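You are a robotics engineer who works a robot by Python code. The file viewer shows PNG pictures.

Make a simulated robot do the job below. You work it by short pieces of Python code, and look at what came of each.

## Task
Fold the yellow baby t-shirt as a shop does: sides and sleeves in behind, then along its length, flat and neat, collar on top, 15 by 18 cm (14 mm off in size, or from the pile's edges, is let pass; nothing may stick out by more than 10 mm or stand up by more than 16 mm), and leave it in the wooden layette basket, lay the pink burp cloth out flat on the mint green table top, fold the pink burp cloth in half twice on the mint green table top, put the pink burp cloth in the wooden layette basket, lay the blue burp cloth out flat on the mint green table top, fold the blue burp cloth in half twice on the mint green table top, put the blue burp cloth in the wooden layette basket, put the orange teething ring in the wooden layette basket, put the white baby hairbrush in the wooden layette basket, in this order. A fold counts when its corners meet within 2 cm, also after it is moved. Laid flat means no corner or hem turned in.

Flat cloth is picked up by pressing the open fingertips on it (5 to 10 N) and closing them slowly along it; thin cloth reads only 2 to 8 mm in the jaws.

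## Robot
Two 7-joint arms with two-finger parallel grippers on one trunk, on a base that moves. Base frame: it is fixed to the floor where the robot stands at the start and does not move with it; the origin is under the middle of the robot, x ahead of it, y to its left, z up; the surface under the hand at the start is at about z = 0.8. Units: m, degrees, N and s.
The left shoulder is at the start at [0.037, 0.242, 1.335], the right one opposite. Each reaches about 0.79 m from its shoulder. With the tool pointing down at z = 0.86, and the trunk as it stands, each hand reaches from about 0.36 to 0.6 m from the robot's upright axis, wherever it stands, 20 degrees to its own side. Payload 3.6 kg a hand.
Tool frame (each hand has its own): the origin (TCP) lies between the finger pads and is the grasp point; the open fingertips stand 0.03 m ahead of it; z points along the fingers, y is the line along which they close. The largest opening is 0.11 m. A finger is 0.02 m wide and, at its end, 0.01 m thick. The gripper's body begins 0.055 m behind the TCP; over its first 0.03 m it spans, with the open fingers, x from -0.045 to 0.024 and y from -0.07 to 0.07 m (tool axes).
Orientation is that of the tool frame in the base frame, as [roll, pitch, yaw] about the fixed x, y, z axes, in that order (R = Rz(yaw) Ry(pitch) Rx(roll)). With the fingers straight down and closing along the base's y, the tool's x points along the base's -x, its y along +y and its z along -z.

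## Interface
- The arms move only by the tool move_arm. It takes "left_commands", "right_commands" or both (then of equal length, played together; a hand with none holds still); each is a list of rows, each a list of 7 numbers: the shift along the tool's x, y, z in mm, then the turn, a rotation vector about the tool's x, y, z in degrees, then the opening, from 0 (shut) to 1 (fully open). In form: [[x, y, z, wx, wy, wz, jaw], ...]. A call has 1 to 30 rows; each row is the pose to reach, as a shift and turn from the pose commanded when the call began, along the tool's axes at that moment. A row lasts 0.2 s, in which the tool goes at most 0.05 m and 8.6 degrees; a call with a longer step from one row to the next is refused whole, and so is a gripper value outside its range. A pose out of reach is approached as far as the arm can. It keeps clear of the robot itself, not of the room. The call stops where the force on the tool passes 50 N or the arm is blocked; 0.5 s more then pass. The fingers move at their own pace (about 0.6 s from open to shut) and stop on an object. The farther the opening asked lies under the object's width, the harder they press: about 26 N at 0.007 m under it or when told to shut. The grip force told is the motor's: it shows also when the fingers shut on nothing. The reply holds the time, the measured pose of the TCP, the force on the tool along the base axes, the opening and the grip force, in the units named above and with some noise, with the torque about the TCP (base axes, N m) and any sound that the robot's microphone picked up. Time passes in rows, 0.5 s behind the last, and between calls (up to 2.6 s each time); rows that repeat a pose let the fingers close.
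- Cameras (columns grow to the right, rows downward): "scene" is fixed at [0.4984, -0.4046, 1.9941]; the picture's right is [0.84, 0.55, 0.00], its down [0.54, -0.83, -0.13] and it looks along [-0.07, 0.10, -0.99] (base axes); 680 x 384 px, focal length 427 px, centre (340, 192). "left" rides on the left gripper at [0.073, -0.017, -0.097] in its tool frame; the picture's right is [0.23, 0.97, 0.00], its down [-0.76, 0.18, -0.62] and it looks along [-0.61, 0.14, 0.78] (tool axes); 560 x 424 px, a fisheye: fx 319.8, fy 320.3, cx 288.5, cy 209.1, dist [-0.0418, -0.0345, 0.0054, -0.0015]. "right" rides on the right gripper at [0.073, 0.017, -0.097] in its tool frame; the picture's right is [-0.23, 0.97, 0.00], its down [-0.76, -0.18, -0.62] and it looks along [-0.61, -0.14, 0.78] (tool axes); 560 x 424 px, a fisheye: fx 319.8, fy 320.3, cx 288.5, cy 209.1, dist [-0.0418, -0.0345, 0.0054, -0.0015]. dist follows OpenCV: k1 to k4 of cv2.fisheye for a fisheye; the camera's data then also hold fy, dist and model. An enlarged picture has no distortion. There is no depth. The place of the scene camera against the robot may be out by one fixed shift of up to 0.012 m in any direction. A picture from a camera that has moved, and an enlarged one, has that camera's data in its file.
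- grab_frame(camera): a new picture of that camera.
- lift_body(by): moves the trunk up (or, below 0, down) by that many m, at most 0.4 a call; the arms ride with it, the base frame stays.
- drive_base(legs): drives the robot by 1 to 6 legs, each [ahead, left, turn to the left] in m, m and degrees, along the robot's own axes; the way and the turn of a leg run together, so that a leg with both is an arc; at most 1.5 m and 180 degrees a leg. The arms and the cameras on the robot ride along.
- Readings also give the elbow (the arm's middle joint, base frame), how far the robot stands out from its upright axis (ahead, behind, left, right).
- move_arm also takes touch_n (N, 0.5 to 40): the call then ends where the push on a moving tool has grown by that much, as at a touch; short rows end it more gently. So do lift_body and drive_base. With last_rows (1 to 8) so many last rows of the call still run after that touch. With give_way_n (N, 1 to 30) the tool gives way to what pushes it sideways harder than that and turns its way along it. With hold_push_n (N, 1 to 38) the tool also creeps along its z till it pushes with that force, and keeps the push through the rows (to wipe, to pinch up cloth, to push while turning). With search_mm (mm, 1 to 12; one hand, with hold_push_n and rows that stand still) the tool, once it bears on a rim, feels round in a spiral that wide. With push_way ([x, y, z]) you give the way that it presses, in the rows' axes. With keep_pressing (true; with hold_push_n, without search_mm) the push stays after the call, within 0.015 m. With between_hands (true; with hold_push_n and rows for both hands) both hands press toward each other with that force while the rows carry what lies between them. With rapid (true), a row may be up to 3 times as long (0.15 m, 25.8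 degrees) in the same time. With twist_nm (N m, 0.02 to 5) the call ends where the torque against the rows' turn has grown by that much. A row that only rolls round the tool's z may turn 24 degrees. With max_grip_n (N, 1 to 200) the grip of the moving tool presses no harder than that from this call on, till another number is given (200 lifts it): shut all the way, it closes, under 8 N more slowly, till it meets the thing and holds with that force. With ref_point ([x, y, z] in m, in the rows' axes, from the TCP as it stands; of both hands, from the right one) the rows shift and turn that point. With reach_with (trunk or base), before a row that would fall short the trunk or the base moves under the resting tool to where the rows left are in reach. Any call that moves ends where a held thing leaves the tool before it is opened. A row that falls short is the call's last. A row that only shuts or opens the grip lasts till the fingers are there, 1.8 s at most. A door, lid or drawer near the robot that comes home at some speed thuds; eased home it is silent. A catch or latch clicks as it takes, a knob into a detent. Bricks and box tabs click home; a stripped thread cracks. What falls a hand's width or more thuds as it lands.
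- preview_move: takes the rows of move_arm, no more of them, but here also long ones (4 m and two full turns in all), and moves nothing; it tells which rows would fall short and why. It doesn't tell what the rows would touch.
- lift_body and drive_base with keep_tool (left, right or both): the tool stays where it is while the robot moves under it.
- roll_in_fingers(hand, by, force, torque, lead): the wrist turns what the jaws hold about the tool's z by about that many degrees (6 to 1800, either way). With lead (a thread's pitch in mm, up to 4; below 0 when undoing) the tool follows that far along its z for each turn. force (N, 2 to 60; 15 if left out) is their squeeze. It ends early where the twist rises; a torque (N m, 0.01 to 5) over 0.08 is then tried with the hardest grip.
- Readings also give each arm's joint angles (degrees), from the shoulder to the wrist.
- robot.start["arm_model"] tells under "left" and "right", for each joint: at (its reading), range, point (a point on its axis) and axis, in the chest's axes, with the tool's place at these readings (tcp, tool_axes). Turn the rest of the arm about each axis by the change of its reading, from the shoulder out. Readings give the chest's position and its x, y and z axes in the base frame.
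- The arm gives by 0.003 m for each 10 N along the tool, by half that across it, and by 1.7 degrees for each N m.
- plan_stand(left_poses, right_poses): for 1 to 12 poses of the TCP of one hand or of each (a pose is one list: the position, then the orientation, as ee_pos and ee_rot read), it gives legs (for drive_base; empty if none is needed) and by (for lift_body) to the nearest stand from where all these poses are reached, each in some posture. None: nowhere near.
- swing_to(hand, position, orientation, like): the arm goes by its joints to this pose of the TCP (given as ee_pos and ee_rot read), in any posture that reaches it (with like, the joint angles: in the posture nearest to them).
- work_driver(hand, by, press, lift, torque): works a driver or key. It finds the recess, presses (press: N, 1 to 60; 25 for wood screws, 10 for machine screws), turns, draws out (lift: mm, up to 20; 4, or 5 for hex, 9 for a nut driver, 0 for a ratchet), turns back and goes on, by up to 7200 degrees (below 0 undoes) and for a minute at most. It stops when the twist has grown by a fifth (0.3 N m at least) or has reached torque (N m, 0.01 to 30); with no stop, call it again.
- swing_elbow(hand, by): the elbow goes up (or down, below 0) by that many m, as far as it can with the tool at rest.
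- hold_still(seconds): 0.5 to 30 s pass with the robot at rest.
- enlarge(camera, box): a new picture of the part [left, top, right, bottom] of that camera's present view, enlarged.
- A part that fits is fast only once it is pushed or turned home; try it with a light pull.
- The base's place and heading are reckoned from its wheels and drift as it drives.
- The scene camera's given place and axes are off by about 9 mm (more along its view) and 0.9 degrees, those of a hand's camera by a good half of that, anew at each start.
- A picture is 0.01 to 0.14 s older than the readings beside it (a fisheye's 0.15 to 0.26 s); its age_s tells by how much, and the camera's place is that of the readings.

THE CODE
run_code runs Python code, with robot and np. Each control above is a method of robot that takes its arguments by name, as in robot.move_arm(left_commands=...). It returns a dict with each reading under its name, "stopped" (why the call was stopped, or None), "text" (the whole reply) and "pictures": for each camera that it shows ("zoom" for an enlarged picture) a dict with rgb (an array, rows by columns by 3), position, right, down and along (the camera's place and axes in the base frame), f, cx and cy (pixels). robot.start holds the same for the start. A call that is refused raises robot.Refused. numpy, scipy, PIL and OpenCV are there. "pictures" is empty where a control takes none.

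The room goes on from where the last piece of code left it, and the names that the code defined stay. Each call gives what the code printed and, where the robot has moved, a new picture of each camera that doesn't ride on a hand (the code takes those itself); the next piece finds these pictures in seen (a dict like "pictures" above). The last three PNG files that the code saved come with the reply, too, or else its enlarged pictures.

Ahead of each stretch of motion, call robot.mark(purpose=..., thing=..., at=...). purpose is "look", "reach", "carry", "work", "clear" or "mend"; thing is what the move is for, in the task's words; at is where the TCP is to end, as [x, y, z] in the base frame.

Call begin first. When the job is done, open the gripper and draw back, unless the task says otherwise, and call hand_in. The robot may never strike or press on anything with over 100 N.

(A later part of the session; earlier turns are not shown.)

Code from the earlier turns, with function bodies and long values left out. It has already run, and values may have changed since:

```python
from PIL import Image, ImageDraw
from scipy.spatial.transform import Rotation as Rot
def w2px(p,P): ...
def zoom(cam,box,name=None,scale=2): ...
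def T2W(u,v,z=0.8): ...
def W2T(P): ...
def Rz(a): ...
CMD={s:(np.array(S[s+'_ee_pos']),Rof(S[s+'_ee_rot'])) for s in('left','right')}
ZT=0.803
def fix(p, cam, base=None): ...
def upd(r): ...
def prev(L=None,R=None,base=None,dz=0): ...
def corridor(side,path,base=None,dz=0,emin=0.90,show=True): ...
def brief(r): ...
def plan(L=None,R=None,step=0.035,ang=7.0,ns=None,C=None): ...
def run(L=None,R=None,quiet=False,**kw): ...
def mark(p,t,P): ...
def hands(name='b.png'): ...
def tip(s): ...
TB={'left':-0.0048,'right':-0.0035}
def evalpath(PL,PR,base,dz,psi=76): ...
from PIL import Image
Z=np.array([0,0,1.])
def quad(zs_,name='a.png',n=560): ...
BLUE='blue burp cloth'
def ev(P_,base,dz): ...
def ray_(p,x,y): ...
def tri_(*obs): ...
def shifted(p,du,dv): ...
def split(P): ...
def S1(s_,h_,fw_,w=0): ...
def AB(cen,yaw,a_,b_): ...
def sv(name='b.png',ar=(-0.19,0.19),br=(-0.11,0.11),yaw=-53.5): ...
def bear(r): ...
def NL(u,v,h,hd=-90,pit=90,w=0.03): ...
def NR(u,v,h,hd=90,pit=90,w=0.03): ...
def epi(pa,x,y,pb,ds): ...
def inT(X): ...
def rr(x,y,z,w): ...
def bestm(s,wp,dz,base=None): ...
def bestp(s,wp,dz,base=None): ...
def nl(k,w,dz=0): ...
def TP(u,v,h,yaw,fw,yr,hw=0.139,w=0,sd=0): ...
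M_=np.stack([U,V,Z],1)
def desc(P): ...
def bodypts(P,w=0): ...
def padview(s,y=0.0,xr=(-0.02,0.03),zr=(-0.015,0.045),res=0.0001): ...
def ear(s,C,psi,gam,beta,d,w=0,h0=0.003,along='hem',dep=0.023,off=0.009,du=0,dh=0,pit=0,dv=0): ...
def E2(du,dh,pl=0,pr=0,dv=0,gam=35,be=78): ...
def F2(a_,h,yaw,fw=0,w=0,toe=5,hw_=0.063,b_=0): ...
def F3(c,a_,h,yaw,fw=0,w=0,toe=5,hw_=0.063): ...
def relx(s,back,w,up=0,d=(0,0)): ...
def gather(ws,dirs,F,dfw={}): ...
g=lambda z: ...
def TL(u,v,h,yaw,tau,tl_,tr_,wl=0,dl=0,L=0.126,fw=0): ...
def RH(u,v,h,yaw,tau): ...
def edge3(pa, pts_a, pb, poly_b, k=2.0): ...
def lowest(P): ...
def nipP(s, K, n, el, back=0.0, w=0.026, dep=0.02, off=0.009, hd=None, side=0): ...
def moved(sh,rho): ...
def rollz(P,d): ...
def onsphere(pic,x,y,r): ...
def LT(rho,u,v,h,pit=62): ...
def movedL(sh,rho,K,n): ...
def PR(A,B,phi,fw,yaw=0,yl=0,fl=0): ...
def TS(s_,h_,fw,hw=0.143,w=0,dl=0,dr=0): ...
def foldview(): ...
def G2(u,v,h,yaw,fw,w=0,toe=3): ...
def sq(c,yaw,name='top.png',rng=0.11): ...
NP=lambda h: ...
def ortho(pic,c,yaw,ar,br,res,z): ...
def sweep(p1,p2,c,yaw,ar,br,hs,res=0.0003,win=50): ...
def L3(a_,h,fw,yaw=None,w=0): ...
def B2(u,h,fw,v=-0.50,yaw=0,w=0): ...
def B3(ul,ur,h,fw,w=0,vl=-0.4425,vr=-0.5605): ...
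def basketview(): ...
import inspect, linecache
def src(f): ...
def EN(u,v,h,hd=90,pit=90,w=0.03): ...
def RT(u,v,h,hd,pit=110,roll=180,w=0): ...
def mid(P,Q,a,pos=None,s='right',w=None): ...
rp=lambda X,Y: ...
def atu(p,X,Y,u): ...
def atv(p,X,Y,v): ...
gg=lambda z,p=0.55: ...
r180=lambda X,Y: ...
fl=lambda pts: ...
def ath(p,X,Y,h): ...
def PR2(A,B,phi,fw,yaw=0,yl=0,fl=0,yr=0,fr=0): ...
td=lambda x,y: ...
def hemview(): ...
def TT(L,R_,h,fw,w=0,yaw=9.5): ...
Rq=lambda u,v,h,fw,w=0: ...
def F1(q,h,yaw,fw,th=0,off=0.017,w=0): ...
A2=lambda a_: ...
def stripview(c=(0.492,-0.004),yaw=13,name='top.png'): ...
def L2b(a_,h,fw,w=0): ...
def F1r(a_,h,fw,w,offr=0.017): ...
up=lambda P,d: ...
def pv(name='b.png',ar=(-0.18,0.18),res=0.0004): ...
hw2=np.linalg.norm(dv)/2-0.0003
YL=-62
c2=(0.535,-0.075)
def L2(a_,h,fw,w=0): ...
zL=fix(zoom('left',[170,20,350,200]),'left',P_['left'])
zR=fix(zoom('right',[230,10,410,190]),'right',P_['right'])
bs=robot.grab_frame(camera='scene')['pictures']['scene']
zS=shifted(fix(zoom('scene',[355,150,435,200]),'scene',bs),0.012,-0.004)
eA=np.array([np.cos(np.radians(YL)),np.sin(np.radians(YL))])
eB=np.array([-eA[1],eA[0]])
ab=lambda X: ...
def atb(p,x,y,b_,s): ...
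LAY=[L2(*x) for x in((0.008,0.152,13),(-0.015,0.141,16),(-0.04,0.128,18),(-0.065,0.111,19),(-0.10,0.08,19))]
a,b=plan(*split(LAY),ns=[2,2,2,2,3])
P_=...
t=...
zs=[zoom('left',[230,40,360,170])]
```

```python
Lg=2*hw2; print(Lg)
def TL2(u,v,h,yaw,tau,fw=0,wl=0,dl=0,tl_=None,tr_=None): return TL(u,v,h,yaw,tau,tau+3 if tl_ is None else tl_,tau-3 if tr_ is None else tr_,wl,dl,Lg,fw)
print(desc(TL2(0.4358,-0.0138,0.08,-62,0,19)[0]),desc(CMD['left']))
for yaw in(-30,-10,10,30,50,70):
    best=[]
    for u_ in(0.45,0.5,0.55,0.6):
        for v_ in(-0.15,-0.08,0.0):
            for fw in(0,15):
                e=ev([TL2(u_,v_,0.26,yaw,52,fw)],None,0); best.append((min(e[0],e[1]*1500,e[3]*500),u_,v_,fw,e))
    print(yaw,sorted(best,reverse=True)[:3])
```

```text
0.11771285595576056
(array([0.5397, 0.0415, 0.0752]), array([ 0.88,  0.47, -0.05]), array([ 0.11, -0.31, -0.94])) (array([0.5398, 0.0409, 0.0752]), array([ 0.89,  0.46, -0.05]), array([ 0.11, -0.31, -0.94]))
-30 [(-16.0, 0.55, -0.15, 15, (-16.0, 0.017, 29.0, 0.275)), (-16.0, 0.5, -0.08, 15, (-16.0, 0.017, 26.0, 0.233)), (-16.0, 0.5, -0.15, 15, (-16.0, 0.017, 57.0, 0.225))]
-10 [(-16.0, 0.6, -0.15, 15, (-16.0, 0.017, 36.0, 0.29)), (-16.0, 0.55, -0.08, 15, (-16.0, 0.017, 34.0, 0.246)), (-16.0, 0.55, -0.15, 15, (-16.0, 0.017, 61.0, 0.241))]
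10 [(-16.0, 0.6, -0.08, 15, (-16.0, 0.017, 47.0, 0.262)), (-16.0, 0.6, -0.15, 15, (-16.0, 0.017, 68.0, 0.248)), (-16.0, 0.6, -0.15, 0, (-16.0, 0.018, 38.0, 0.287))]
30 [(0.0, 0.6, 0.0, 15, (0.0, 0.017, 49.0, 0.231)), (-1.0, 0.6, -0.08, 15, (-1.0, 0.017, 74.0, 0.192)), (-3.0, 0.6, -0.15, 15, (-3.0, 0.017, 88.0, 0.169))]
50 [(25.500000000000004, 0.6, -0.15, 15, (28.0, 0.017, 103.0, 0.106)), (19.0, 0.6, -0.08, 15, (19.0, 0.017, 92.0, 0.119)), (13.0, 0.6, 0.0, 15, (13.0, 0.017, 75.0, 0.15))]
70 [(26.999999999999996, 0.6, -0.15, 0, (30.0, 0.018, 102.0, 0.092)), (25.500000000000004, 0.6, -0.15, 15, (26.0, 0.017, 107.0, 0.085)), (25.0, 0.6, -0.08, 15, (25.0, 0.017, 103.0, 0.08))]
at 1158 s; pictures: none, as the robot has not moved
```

```python
for fin in((0.60,-0.12,0.275,62),(0.60,-0.12,0.275,68),(0.62,-0.12,0.275,62),(0.61,-0.14,0.275,62)): print(fin,ev([TL2(*fin,50)],None,0))
P=[L2(-0.07,0.13,12),TL2(0.465,-0.085,0.195,-45,0,8),TL2(0.52,-0.115,0.225,-8,2,4),TL2(0.575,-0.125,0.25,32,16,1),TL2(0.61,-0.125,0.275,65,50,0)]
a,b=plan(*split(P),step=0.03,ang=6.5); t=prev(a,b) if len(a)<=30 else prev(*split(P)); print(len(a),t,evalpath(a,b,None,0))
print([td(x,y) for x,y in zip(a,b)],[round(float(np.degrees(Rot.from_matrix(CMD[s][1].T@P[-1][i][1]).magnitude()))) for i,s in enumerate(('left','right'))])
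```

```text
(0.6, -0.12, 0.275, 62) (17.0, 0.018, 91.0, 0.11)
(0.6, -0.12, 0.275, 68) (24.0, 0.018, 95.0, 0.095)
(0.62, -0.12, 0.275, 62) (24.0, 0.018, 86.0, 0.129)
(0.61, -0.14, 0.275, 62) (22.0, 0.018, 91.0, 0.116)
27 every row is in reach (21, np.float64(0.009), 69, np.float64(0.111))
[0.118, 0.118, 0.118, 0.117, 0.117, 0.118, 0.114, 0.112, 0.111, 0.112, 0.114, 0.118, 0.114, 0.111, 0.11, 0.11, 0.112, 0.114, 0.118, 0.115, 0.112, 0.11, 0.11, 0.111, 0.112, 0.115, 0.119] [125, 125]
at 1158 s; pictures: scene
```

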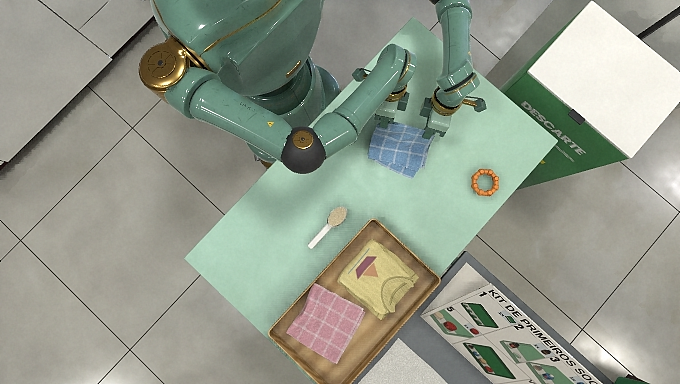

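```python
from scipy.interpolate import PchipInterpolator as PCH
def ppath(keys,ks_,f):
    I=PCH(np.array(ks_,float),np.array(keys,float),axis=0); P=[f(*I(k)) for k in range(1,int(ks_[-1])+1)]; return split(P)
tr=tip('right')
keys=[(tr[0],tr[1],0.08,-62,0,19),(0.45,-0.045,0.135,-60,0,12),(0.475,-0.085,0.195,-42,0,7),(0.525,-0.115,0.228,-6,3,4),(0.575,-0.125,0.252,33,19,1),(0.61,-0.125,0.275,65,50,0)]
a,b=ppath(keys,[0,4,9,15,22,30],TL2); t=prev(a,b); print(len(a),t,evalpath(a,b,None,0),min(td(x,y) for x,y in zip(a,b)))
if t.startswith('every'):
    mark('mend',BLUE,a[-1][0]); r=run(a,b); P_=hands('b.png')
    zs=[zoom('left',[190,10,390,210]),zoom('right',[190,10,390,210])]
    for z in zs: z['rgb']=gg(z,0.65)
    quad(zs,'a.png',700)
```

```text
30 every row is in reach (20, np.float64(0.016), 70, np.float64(0.111)) 0.118
t 1164.2 stopped: None
 left: tip uvh [ 0.5423 -0.0931  0.1804] F [0.8, 0.1, -0.3] w 0.0036 g 25.8 q [ 92  22 -85 118  60 -92 101] elbow [0.38 0.27 1.1 ]
 right: tip uvh [ 0.6107 -0.1245  0.2712] F [-2.5, 1.1, -0.2] w 0.0084 g 25.8 q [ 105   10  -80   91  101 -141  -32] elbow [ 0.39 -0.33  1.17]
 base [-0.005 -0.062] 0.1 chest z 1.145
  ["left joints allow a turn about the tool's z of: [330.0, -120.0]", "right joints allow a turn about the tool's z of: [210.0, -140.0]"]
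at 1165 s; pictures: scene, b.png, a.png
```

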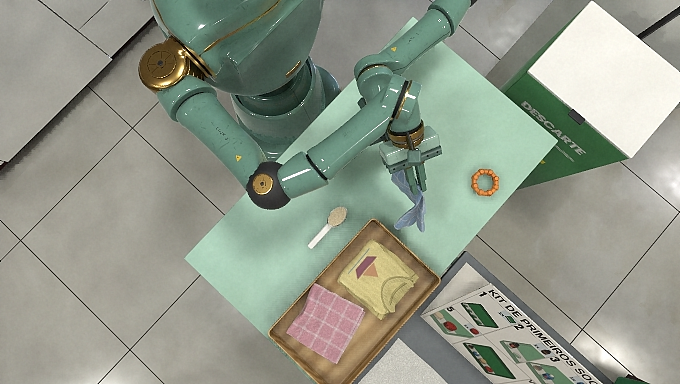

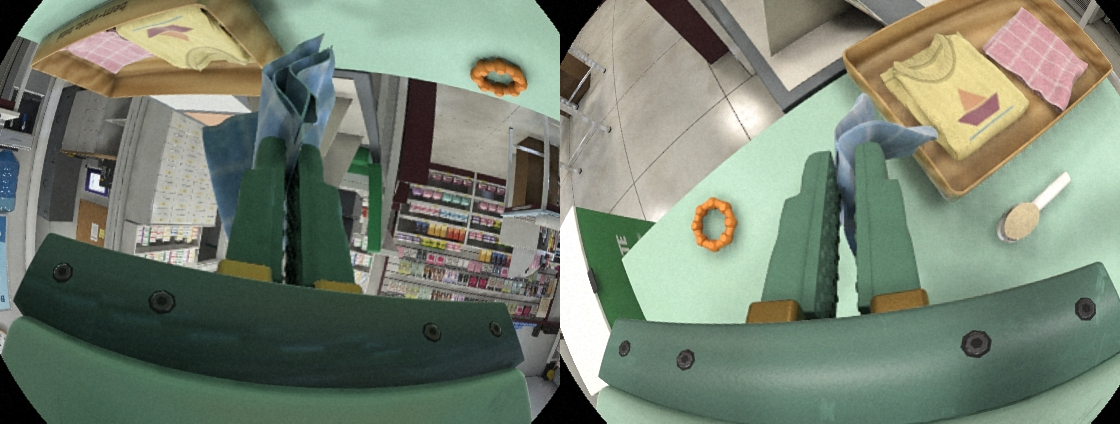

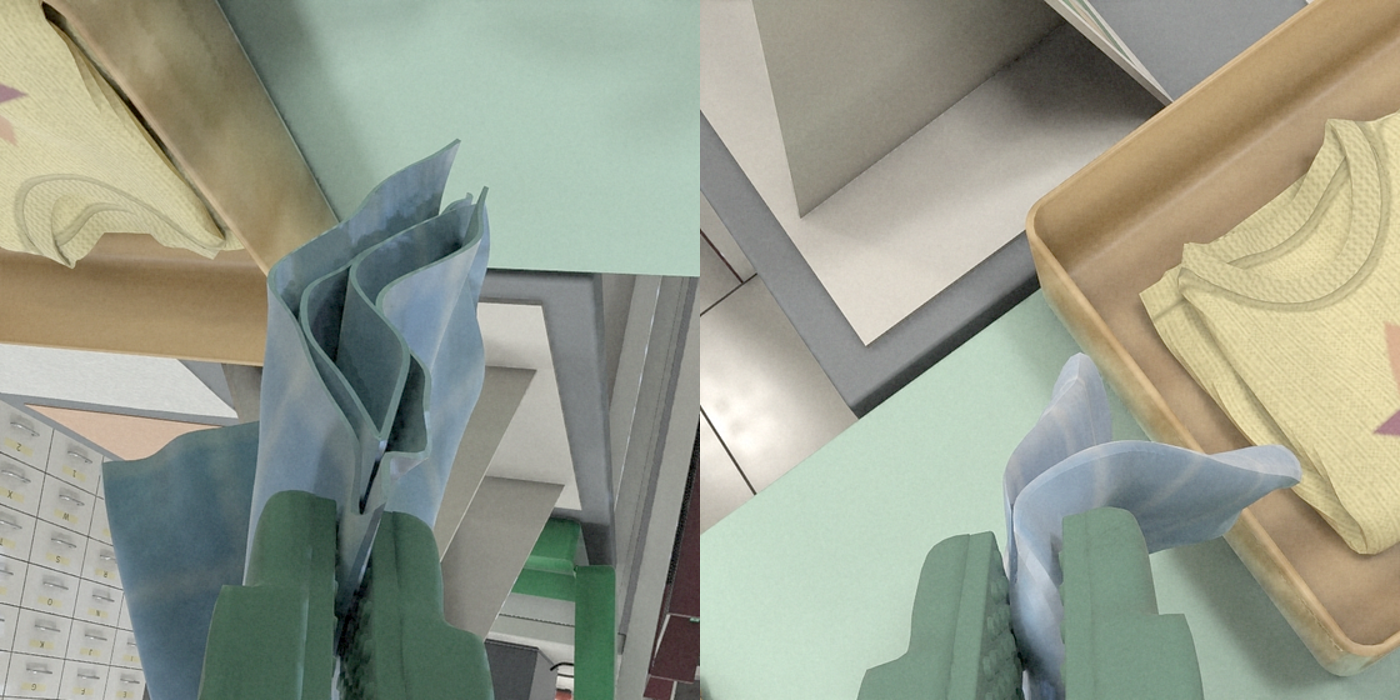

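```python
p,R=CMD['left']; a=[(p,R,0.008/0.11),(p+R[:,2]*0.002,R,0.016/0.11),(p+R[:,2]*0.005,R,0.024/0.11),(p+R[:,2]*0.006,R,0.028/0.11)]
mark('mend',BLUE,a[-1][0]); r=run(a)
z0=zoom('left',[200,20,380,200]); Image.fromarray(gg(z0,0.6)).resize((1000,1000),Image.LANCZOS).save('a.png')
```

```text
t 1165.9 stopped: None
 left: tip uvh [ 0.5456 -0.0956  0.1764] F [0.2, 0.2, -0.3] w 0.0277 g 0.0 q [ 91  22 -86 116  59 -91 100] elbow [0.38 0.27 1.09]
 right: tip uvh [ 0.6108 -0.1239  0.2716] F [-2.2, 0.7, 0.3] w 0.0084 g 25.7 q [ 105   10  -80   90  101 -141  -32] elbow [ 0.39 -0.33  1.17]
 base [-0.005 -0.062] 0.1 chest z 1.145
  ["left joints allow a turn about the tool's z of: [330.0, -120.0]"]
at 1166 s; pictures: scene, a.png
```

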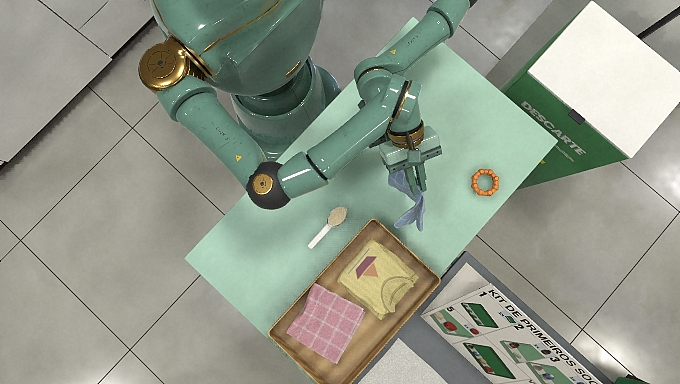

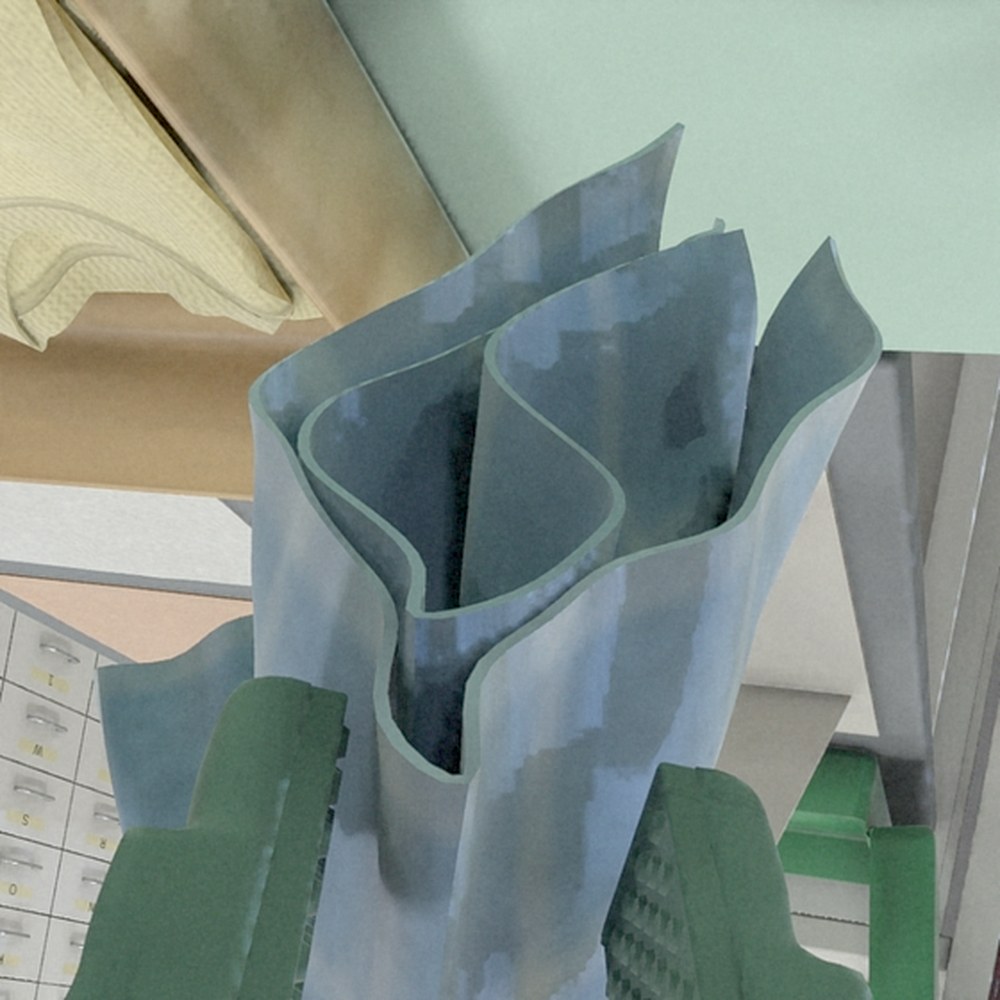

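```python
P_=hands('b.png'); zT=fix(zoom('left',[200,20,380,200]),'left',P_['left']); Image.fromarray(gg(zT,0.6)).resize((1120,1120),Image.LANCZOS).save('a.png')
bs=robot.grab_frame(camera='scene')['pictures']['scene']; zS=shifted(fix(zoom('scene',[370,160,450,245]),'scene',bs),0.006,-0.004); Image.fromarray(zS['rgb']).resize((1360,768),Image.LANCZOS).save('top.png')
```

```text
at 1166 s; pictures: b.png, a.png, top.png
```

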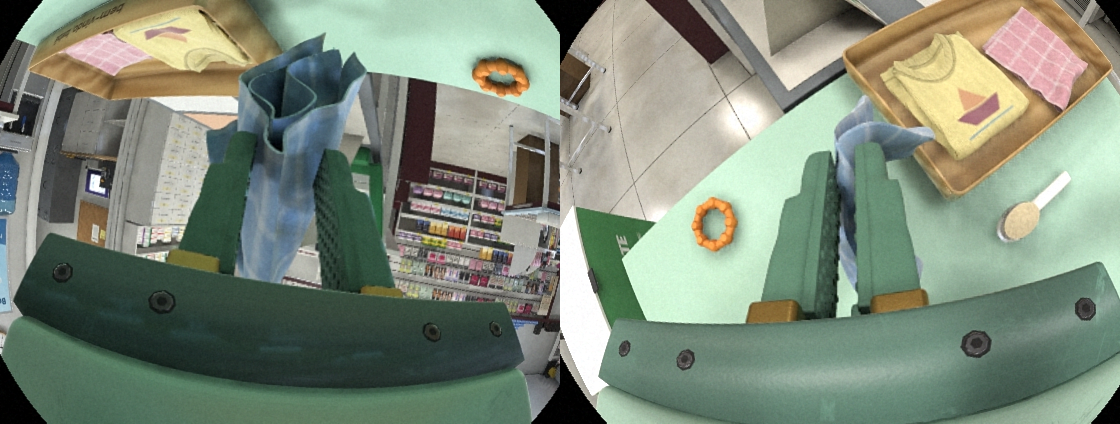

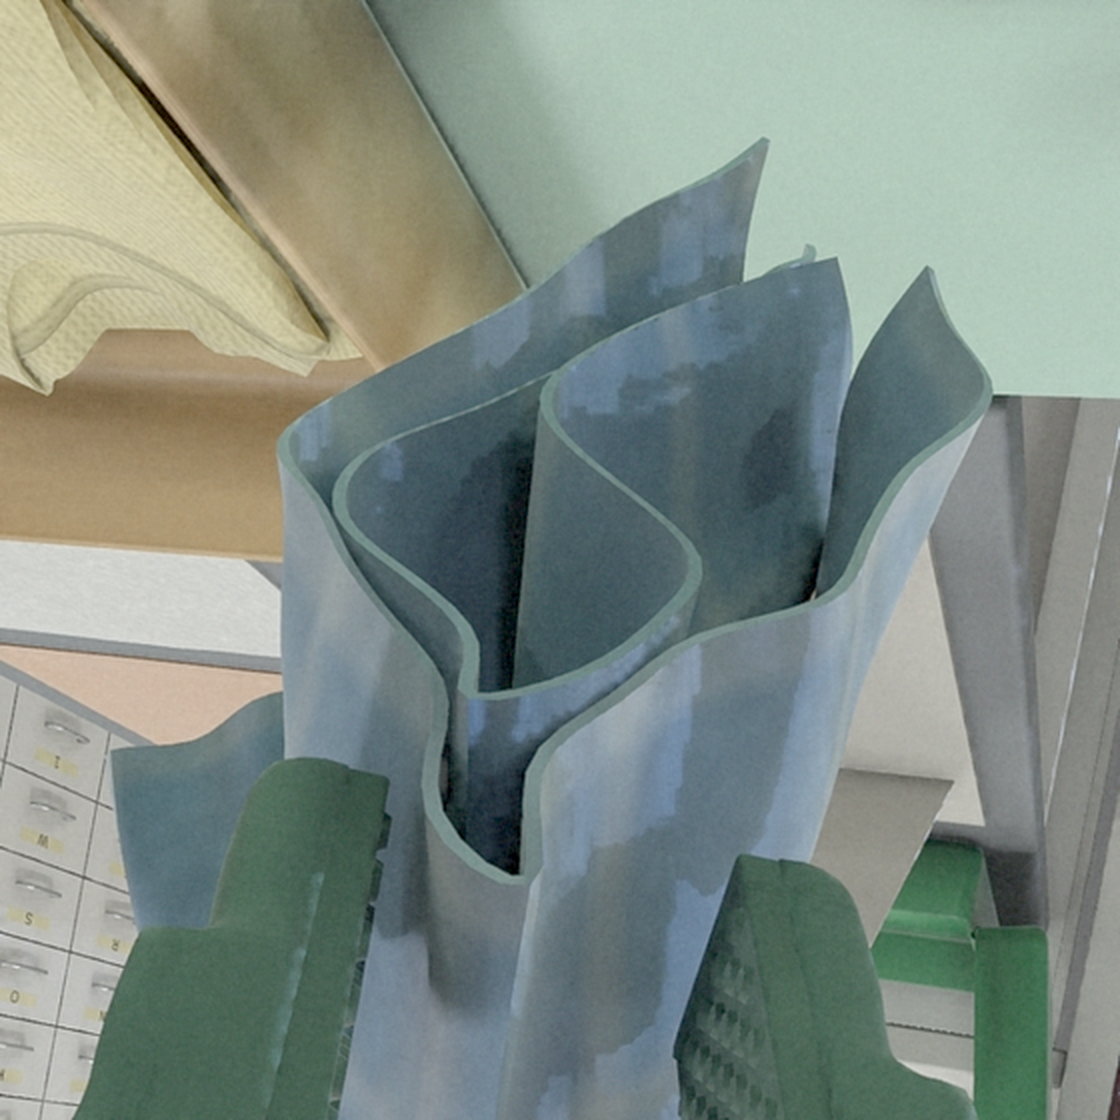

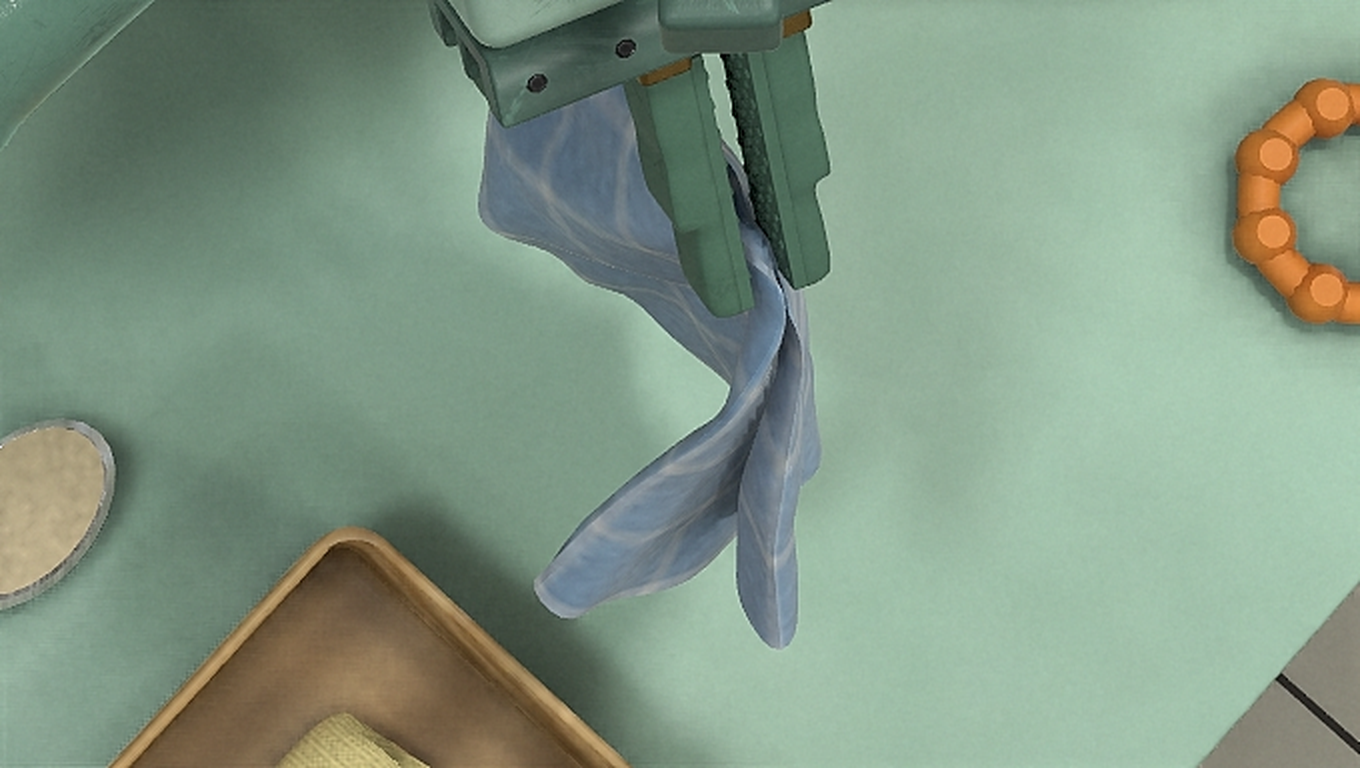

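```python
Cr=CMD['right'][0]+0.03*CMD['right'][1][:,2]
def onsph(p,x,y,r,C=None):
    o,d=ray_(p,x,y); C=Cr if C is None else C; m=(C-o)@d; q=r*r-np.sum((o+d*m-C)**2)
    return [np.round(W2T(o+d*(m+sg*np.sqrt(max(q,0))))-[0,0,ZT],3).tolist() for sg in(-1,1)]+[round(float(np.sqrt(np.sum((o+d*m-C)**2))),3)]
print('cam',np.round(W2T(zT['position'])-[0,0,ZT],3))
for nm,(x,y),r_ in(('T rear',(766,140),0.2),('B rear',(810,247),0.2),('B front',(836,258),0.19),('T front',(930,268),0.186),('bend',(280,450),0.15),('nose',(520,880),0.135)): print(nm,onsph(zT,x/2,y/2,r_))
for dz in(0,0.07):
    print(dz,[(yaw,tau,evalpath(None,[RH(0.60,-0.11,0.47,yaw,tau)],None,dz)) for yaw,tau in((65,47),(75,47),(82,48),(65,55))])
    print([(hd,pit,evalpath([NL(0.60,-0.10,0.29,hd,pit)],None,None,dz)[0::2]) for hd in(-20,-40,-60,-80) for pit in(120,135)])
```

```text
cam [ 0.408 -0.048  0.197]
T rear [[0.451, -0.06, 0.17], [0.599, -0.104, 0.073], 0.178]
B rear [[0.45, -0.058, 0.173], [0.621, -0.101, 0.073], 0.172]
B front [[0.468, -0.062, 0.163], [0.605, -0.094, 0.084], 0.172]
T front [[0.479, -0.06, 0.157], [0.593, -0.08, 0.092], 0.174]
bend [[0.537, -0.125, 0.141], [0.558, -0.137, 0.132], 0.149]
nose [[0.519, -0.088, 0.179], [0.673, -0.145, 0.154], 0.107]
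0 [(65, 47, (6, 9, 67, np.float64(0.266))), (75, 47, (20, 9, 74, np.float64(0.258))), (82, 48, (29, 9, 79, np.float64(0.252))), (65, 55, (2, 9, 75, np.float64(0.239)))]
[(-20, 120, (40, 99)), (-20, 135, (31, 85)), (-40, 120, (35, 99)), (-40, 135, (6, 84)), (-60, 120, (11, 90)), (-60, 135, (17, 76)), (-80, 120, (46, 72)), (-80, 135, (39, 60))]
0.07 [(65, 47, (19, 9, 74, np.float64(0.246))), (75, 47, (31, 9, 81, np.float64(0.237))), (82, 48, (36, 9, 86, np.float64(0.231))), (65, 55, (16, 9, 81, np.float64(0.22)))]
[(-20, 120, (37, 86)), (-20, 135, (14, 68)), (-40, 120, (14, 85)), (-40, 135, (-4, 67)), (-60, 120, (22, 75)), (-60, 135, (30, 57)), (-80, 120, (39, 53)), (-80, 135, (25, 30))]
at 1166 s; pictures: none, as the robot has not moved
```

```python
L_=[relx('left',0.022,0.03),relx('left',0.045,0.03,d=(-0.004,0.004)),NL(0.505,-0.06,0.19,-24,88,0.028),NL(0.525,-0.062,0.18,-24,116,0.026)]
R_=[(CMD['right'][0],CMD['right'][1],0),RH(0.615,-0.126,0.295,65,47),RH(0.61,-0.12,0.36,67,47),RH(0.60,-0.115,0.41,68,47)]
a,b=plan(L_,R_,ns=[2,2,5,5]); t=prev(a,b); print(t,evalpath(a,b,None,0),min(lowest(x) for x in a))
if t.startswith('every'):
    mark('mend',BLUE,a[-1][0]); r=run(a,b); mark('mend',BLUE,CMD['left'][0]+0.07*Z); r=upd(robot.lift_body(by=0.07)); brief(r)
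    P_=hands('b.png'); zU=fix(zoom('left',[180,60,400,280]),'left',P_['left']); Image.fromarray(gg(zU,0.6)).resize((1120,1120),Image.LANCZOS).rotate(180).save('a.png')
```

```text
every row is in reach (11, np.float64(0.018), 81, np.float64(0.065)) 0.008
t 1169.3 stopped: None
 left: tip uvh [ 0.5254 -0.0617  0.1761] F [0.5, 0.6, -1.0] w 0.0277 g 0.1 q [  69   26 -105  108  -42  -93  143] elbow [0.33 0.29 0.98]
 right: tip uvh [ 0.6    -0.115   0.4068] F [-2.5, 0.7, 0.3] w 0.0084 g 25.6 q [ 122    7  -77   81  115 -142  -41] elbow [ 0.37 -0.32  1.26]
 base [-0.005 -0.062] 0.1 chest z 1.1455
  ["left joints allow a turn about the tool's z of: [360.0, -40.0]", "right joints allow a turn about the tool's z of: [250.0, -140.0]"]
t 1170.8 stopped: None
 left: tip uvh [ 0.5262 -0.0609  0.2439] F [0.5, 0.6, -1.1] w 0.0277 g 0.1 q [ 30  20 -60 103 -81 -47 124] elbow [0.19 0.26 0.94]
 right: tip uvh [ 0.6018 -0.1154  0.4743] F [-1.9, 0.9, 0.1] w 0.0084 g 25.6 q [ 123    7  -86   75  110 -127  -52] elbow [ 0.34 -0.31  1.35]
 base [-0.005 -0.062] 0.1 chest z 1.2149
at 1172 s; pictures: scene, b.png, a.png
```

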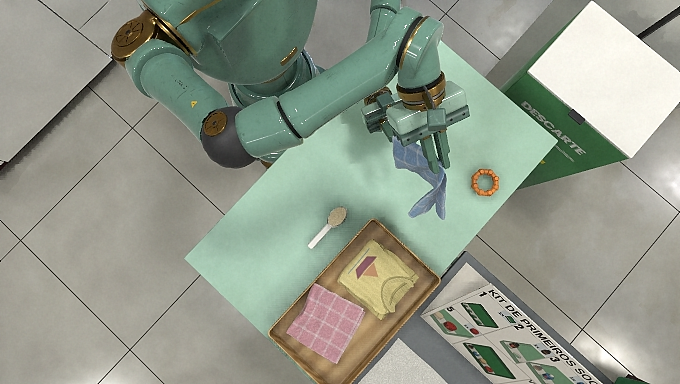

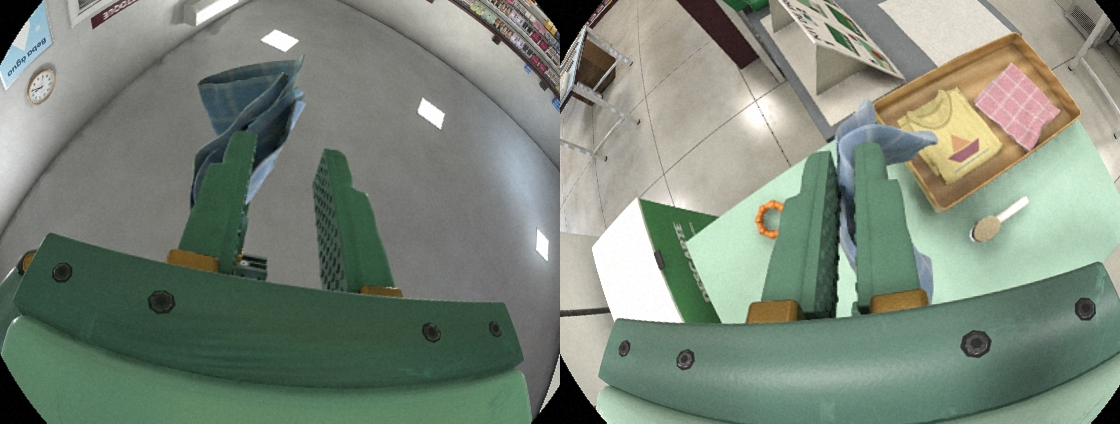

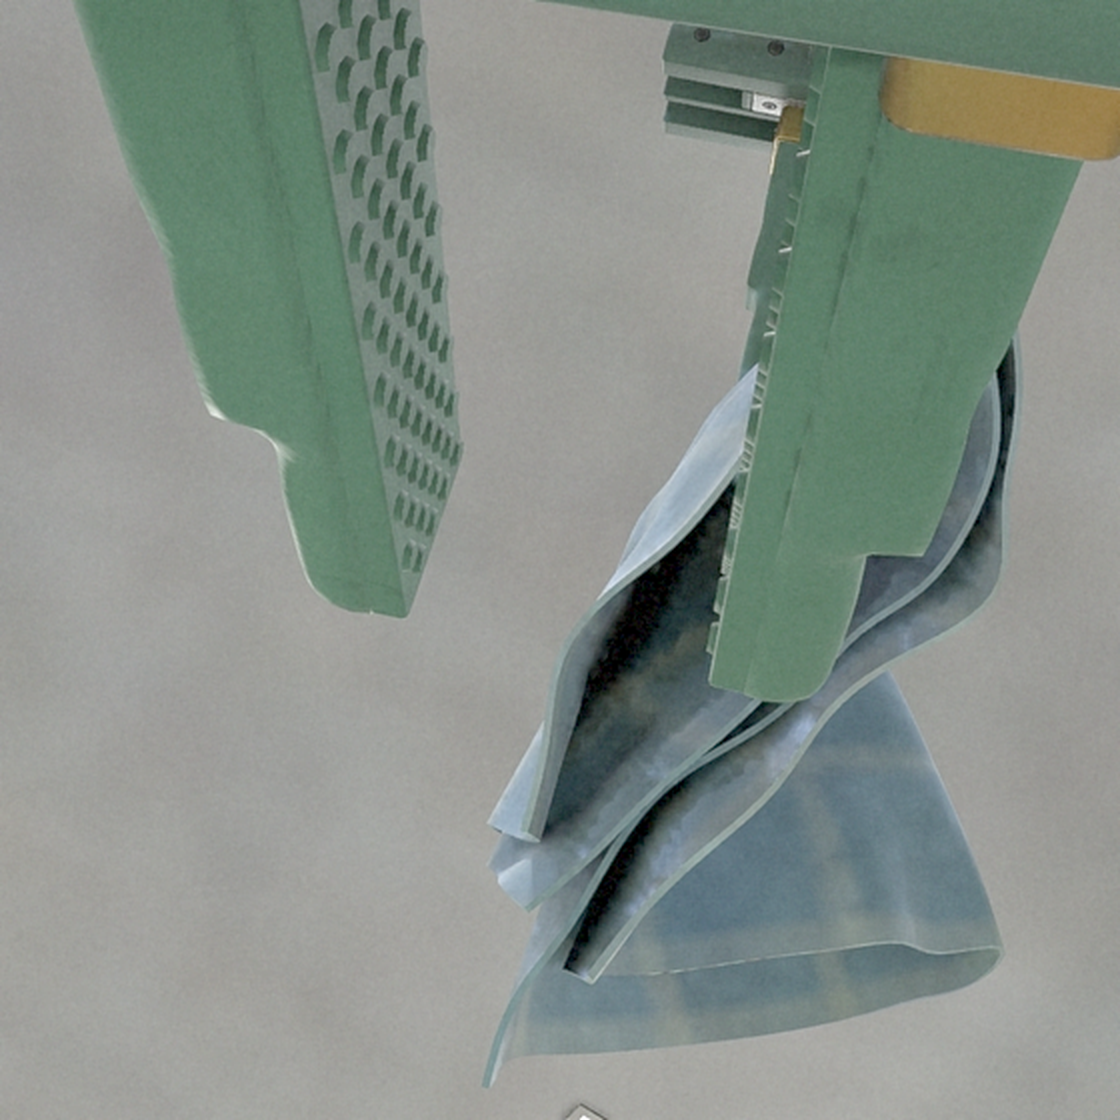

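```python
P_=hands('b.png'); zU=fix(zoom('left',[190,40,330,180]),'left',P_['left']); Image.fromarray(gg(zU,0.6)).resize((1120,1120),Image.LANCZOS).rotate(180).save('a.png')
bs=robot.grab_frame(camera='scene')['pictures']['scene']; zS=shifted(fix(zoom('scene',[380,125,470,230]),'scene',bs),0.002,-0.004); Image.fromarray(zS['rgb']).resize((1360,768),Image.LANCZOS).save('top.png')
Cr2=CMD['right'][0]+0.03*CMD['right'][1][:,2]; Q=Rz(3)
zT2=dict(zT); zT2['position']=Cr2+Q@(np.array(zT['position'])-Cr)
for k in('right','down','along'): zT2[k]=Q@np.array(zT[k])
print(np.round(W2T(zU['position'])-[0,0,ZT],3),np.round(W2T(zT2['position'])-[0,0,ZT],3))
```

```text
[ 0.443 -0.042  0.126] [ 0.396 -0.05   0.4  ]
at 1173 s; pictures: b.png, a.png, top.png
```

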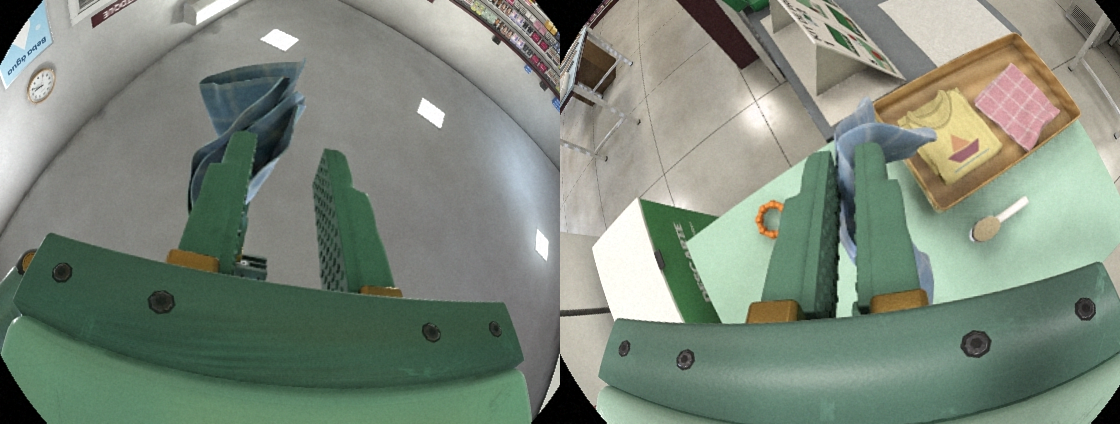

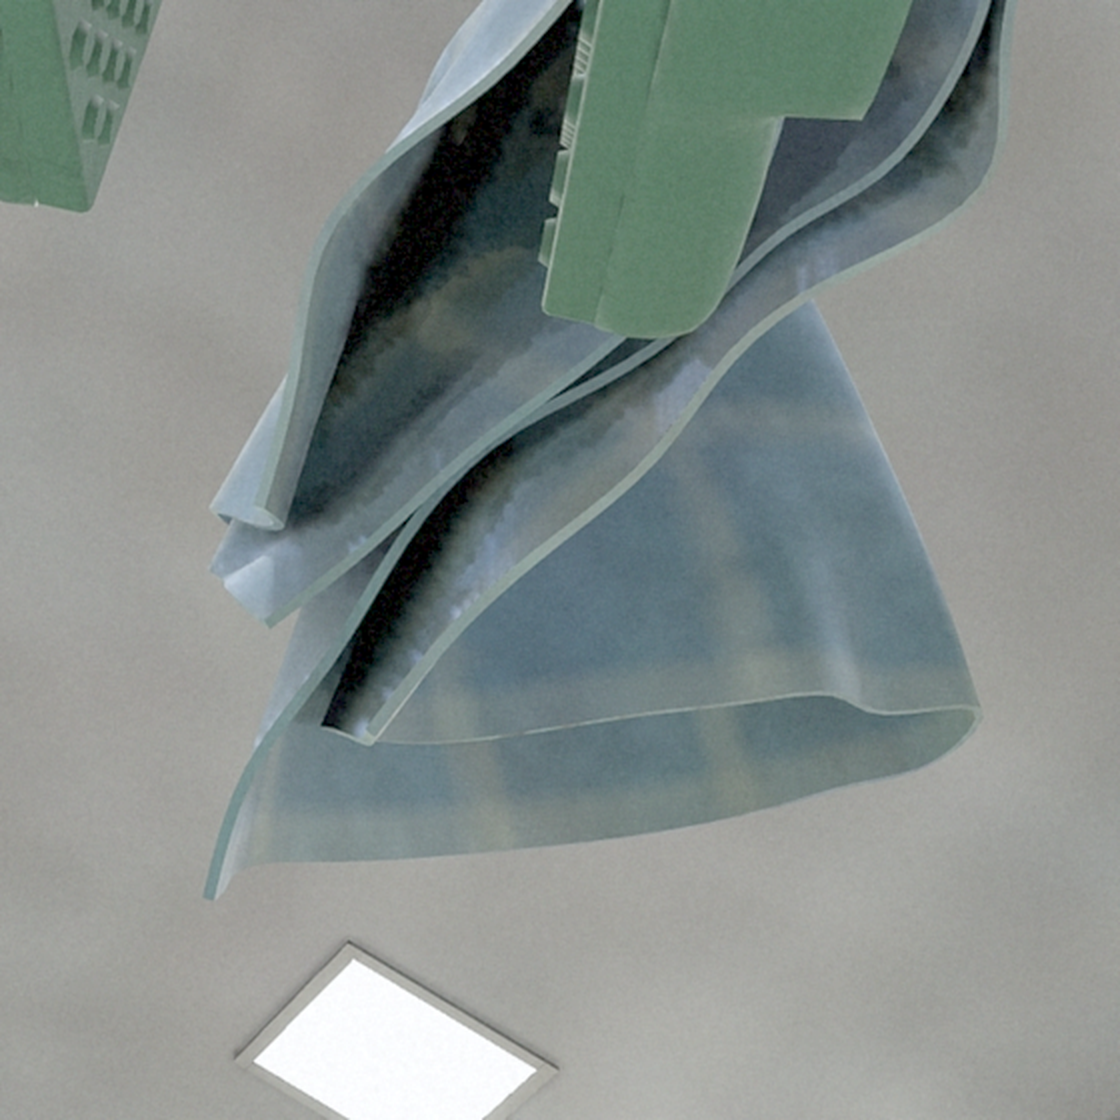

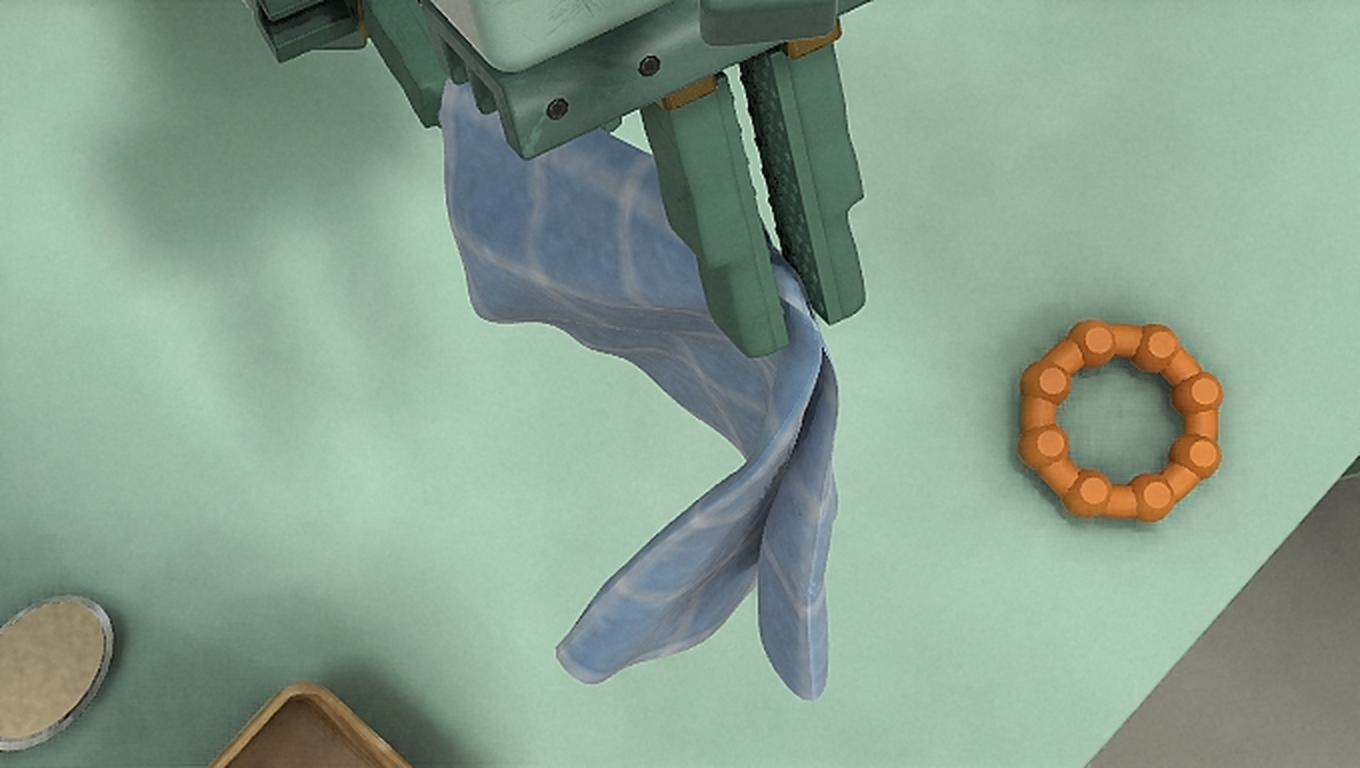

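```python
C4={}
for nm,p1,p2 in(('T rear',(766,140),(372,742)),('B rear',(810,247),(208,898)),('B front',(836,258),(268,627)),('T front',(930,268),(278,527))):
    C4[nm],e=tri_((zT2,p1[0]/2,p1[1]/2),(zU,*r180(*p2))); print(nm,C4[nm],e)
print('fold1 rear end',tri_((zS,575/2,672/2),(zU,*r180(980,715))))
print('B rear near hem',edge3(zU,fl([(230,830),(262,745),(330,660),(400,545)]),zT2,[(810,247),(800,265),(740,285),(640,320),(555,372),(450,408),(370,445),(337,490),(350,530),(420,590),(465,640)]))
print('T rear far hem',edge3(zU,fl([(430,670),(520,570),(640,470)]),zT2,[(766,140),(740,163),(630,215),(525,292),(420,340),(300,415),(280,450)]))
print('T front far hem',edge3(zU,fl([(270,470),(295,370),(320,260)]),zT2,[(930,268),(945,315),(985,365),(990,395),(975,430),(910,475),(860,560),(820,600),(690,645)]))
for X,Y in((235,875),(270,862),(400,858),(600,838)):
    print((X,Y),onsph(zU,*r180(X,Y),0.03,T2W(*C4['B rear'][:2],ZT+C4['B rear'][2])))
```

```text
T rear [ 0.5981 -0.0995  0.2696] 0.0017
B rear [ 0.6255 -0.0968  0.2672] 0.0017
B front [ 0.604  -0.0885  0.281 ] 0.0013
T front [ 0.5962 -0.0797  0.2854] 0.0056
fold1 rear end (array([ 0.622 , -0.1911,  0.3491]), np.float64(0.0036))
B rear near hem [([0.622, -0.098, 0.273], 1), ([0.614, -0.096, 0.277], 1), ([0.606, -0.098, 0.284], 1), ([0.595, -0.098, 0.291], 1)]
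T rear far hem [([0.594, -0.104, 0.278], 2), ([0.585, -0.108, 0.287], 1), ([0.577, -0.115, 0.3], 1)]
T front far hem [([0.623, -0.09, 0.321], 1), ([0.61, -0.086, 0.325], 1), ([0.597, -0.081, 0.328], 1)]
(235, 875) [[0.6, -0.093, 0.251], [0.645, -0.107, 0.287], 0.004]
(270, 862) [[0.599, -0.095, 0.253], [0.642, -0.11, 0.289], 0.008]
(400, 858) [[0.598, -0.106, 0.26], [0.629, -0.119, 0.287], 0.021]
(600, 838) [[0.6, -0.128, 0.276], [0.6, -0.128, 0.276], 0.041]
at 1173 s; pictures: none, as the robot has not moved
```

```python
K_=np.array([0.6255,-0.0968,0.267]); n_=(0.2,0.96,0.15)
for el in(40,45,50):
    P=[nipP('left',K_,n_,el,bk,0.026,dep=0.021,off=0.005,hd=-10) for bk in(0.05,0)]
    print(el,desc(P[1]),[lowest(x) for x in P],prev(P)); corridor('left',P,emin=0.9)
```

```text
40 (array([ 0.6376, -0.102 ,  0.2841]), array([ 0.65, -0.02, -0.76]), array([ 0.73, -0.25,  0.64])) [0.037, 0.068] every row is in reach
 b- psi    4.. 116 best   52 m 29 q=[ 46   6 -68  69 -90 -68 143] | b+ psi  -12.. 136 best   76 m 32 q=[ 59   9 -90  69  67  85 -82] |
 b- psi    4.. 120 best   64 m 27 q=[ 57   4 -77  62 -77 -72 145] | b+ psi   -8.. 140 best   80 m 28 q=[ 65   5 -91  62  73  82 -79] |
45 (array([ 0.636 , -0.1018,  0.2852]), array([ 0.71, -0.04, -0.7 ]), array([ 0.67, -0.25,  0.7 ])) [0.02, 0.055] every row is in reach
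 b- psi   12.. 108 best   56 m 19 q=[ 49   4 -71  60 -91 -76 153] | b+ psi  -12.. 136 best   76 m 29 q=[ 58   6 -89  60  59  89 -77] |
 b- psi    8.. 112 best   56 m 19 q=[ 54   1 -69  55 -91 -72 153] | b+ psi   -4.. 136 best   80 m 25 q=[ 65   2 -91  55  66  86 -74] |
50 (array([ 0.6344, -0.1016,  0.2861]), array([ 0.77, -0.06, -0.64]), array([ 0.61, -0.24,  0.76])) [0.004, 0.042] every row is in reach
 b- psi   28..  92 best   60 m  9 q=[ 52   1 -74  50 -90 -86 163] | b+ psi  -12.. 136 best   76 m 25 q=[ 58   2 -89  50  51  95 -72] |
 b- psi   28..  96 best   60 m  9 q=[ 57  -2 -73  46 -91 -81 163] | b+ psi   -4.. 136 best   80 m 22 q=[ 64  -1 -91  46  58  91 -70] |
at 1173 s; pictures: scene
```

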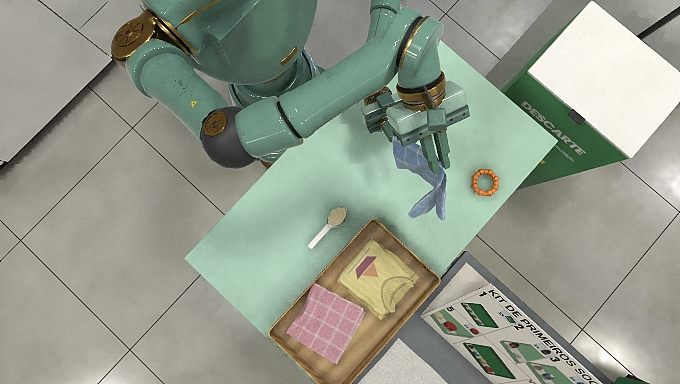

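```python
pre=nipP('left',K_,n_,45,0.034,0.024,dep=0.021,off=0.005,hd=-10); via=nipP('left',K_,n_,35,0.062,0.024,dep=0.021,off=0.0,hd=-10); print(desc(via),desc(pre))
a,_=plan([via,pre],None,ns=[3,3]); t=prev(a); print(t,[lowest(x) for x in a])
if t.startswith('every') and min(lowest(x) for x in a)>0.02:
    mark('mend',BLUE,pre[0]); run(a); bl=robot.grab_frame(camera='left')['pictures']['left']
    zV=fix(zoom('left',[220,60,360,200]),'left',bl); im=Image.fromarray(gg(zV,0.6)).resize((1120,1120),Image.LANCZOS); d=ImageDraw.Draw(im)
    q=w2px(zV,T2W(K_[0],K_[1],ZT+K_[2])[None])[0]*2; d.ellipse([q[0]-5,q[1]-5,q[0]+5,q[1]+5],outline=(255,255,0)); im.rotate(180).save('a.png'); print(1120-q)
```

```text
(array([ 0.5933, -0.0865,  0.2438]), array([ 0.59,  0.  , -0.81]), array([ 0.78, -0.25,  0.57])) (array([ 0.6132, -0.0934,  0.2614]), array([ 0.71, -0.04, -0.7 ]), array([ 0.67, -0.25,  0.7 ]))
every row is in reach [0.065, 0.055, 0.045, 0.039, 0.035, 0.031]
t 1174.6 stopped: None
 left: tip uvh [ 0.6126 -0.0943  0.2634] F [0.2, 0.4, -0.9] w 0.0247 g 0.0 q [  47    1  -62   59 -102  -70  154] elbow [0.27 0.16 0.98]
 right: tip uvh [ 0.5999 -0.1154  0.4762] F [-2.1, 0.4, 0.0] w 0.0084 g 25.5 q [ 123    7  -86   75  111 -127  -52] elbow [ 0.34 -0.31  1.35]
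 base [-0.005 -0.062] 0.1 chest z 1.2151
  ["left joints allow a turn about the tool's z of: [340.0, -20.0]"]
[550.2397 473.0009]
at 1175 s; pictures: scene, a.png
```

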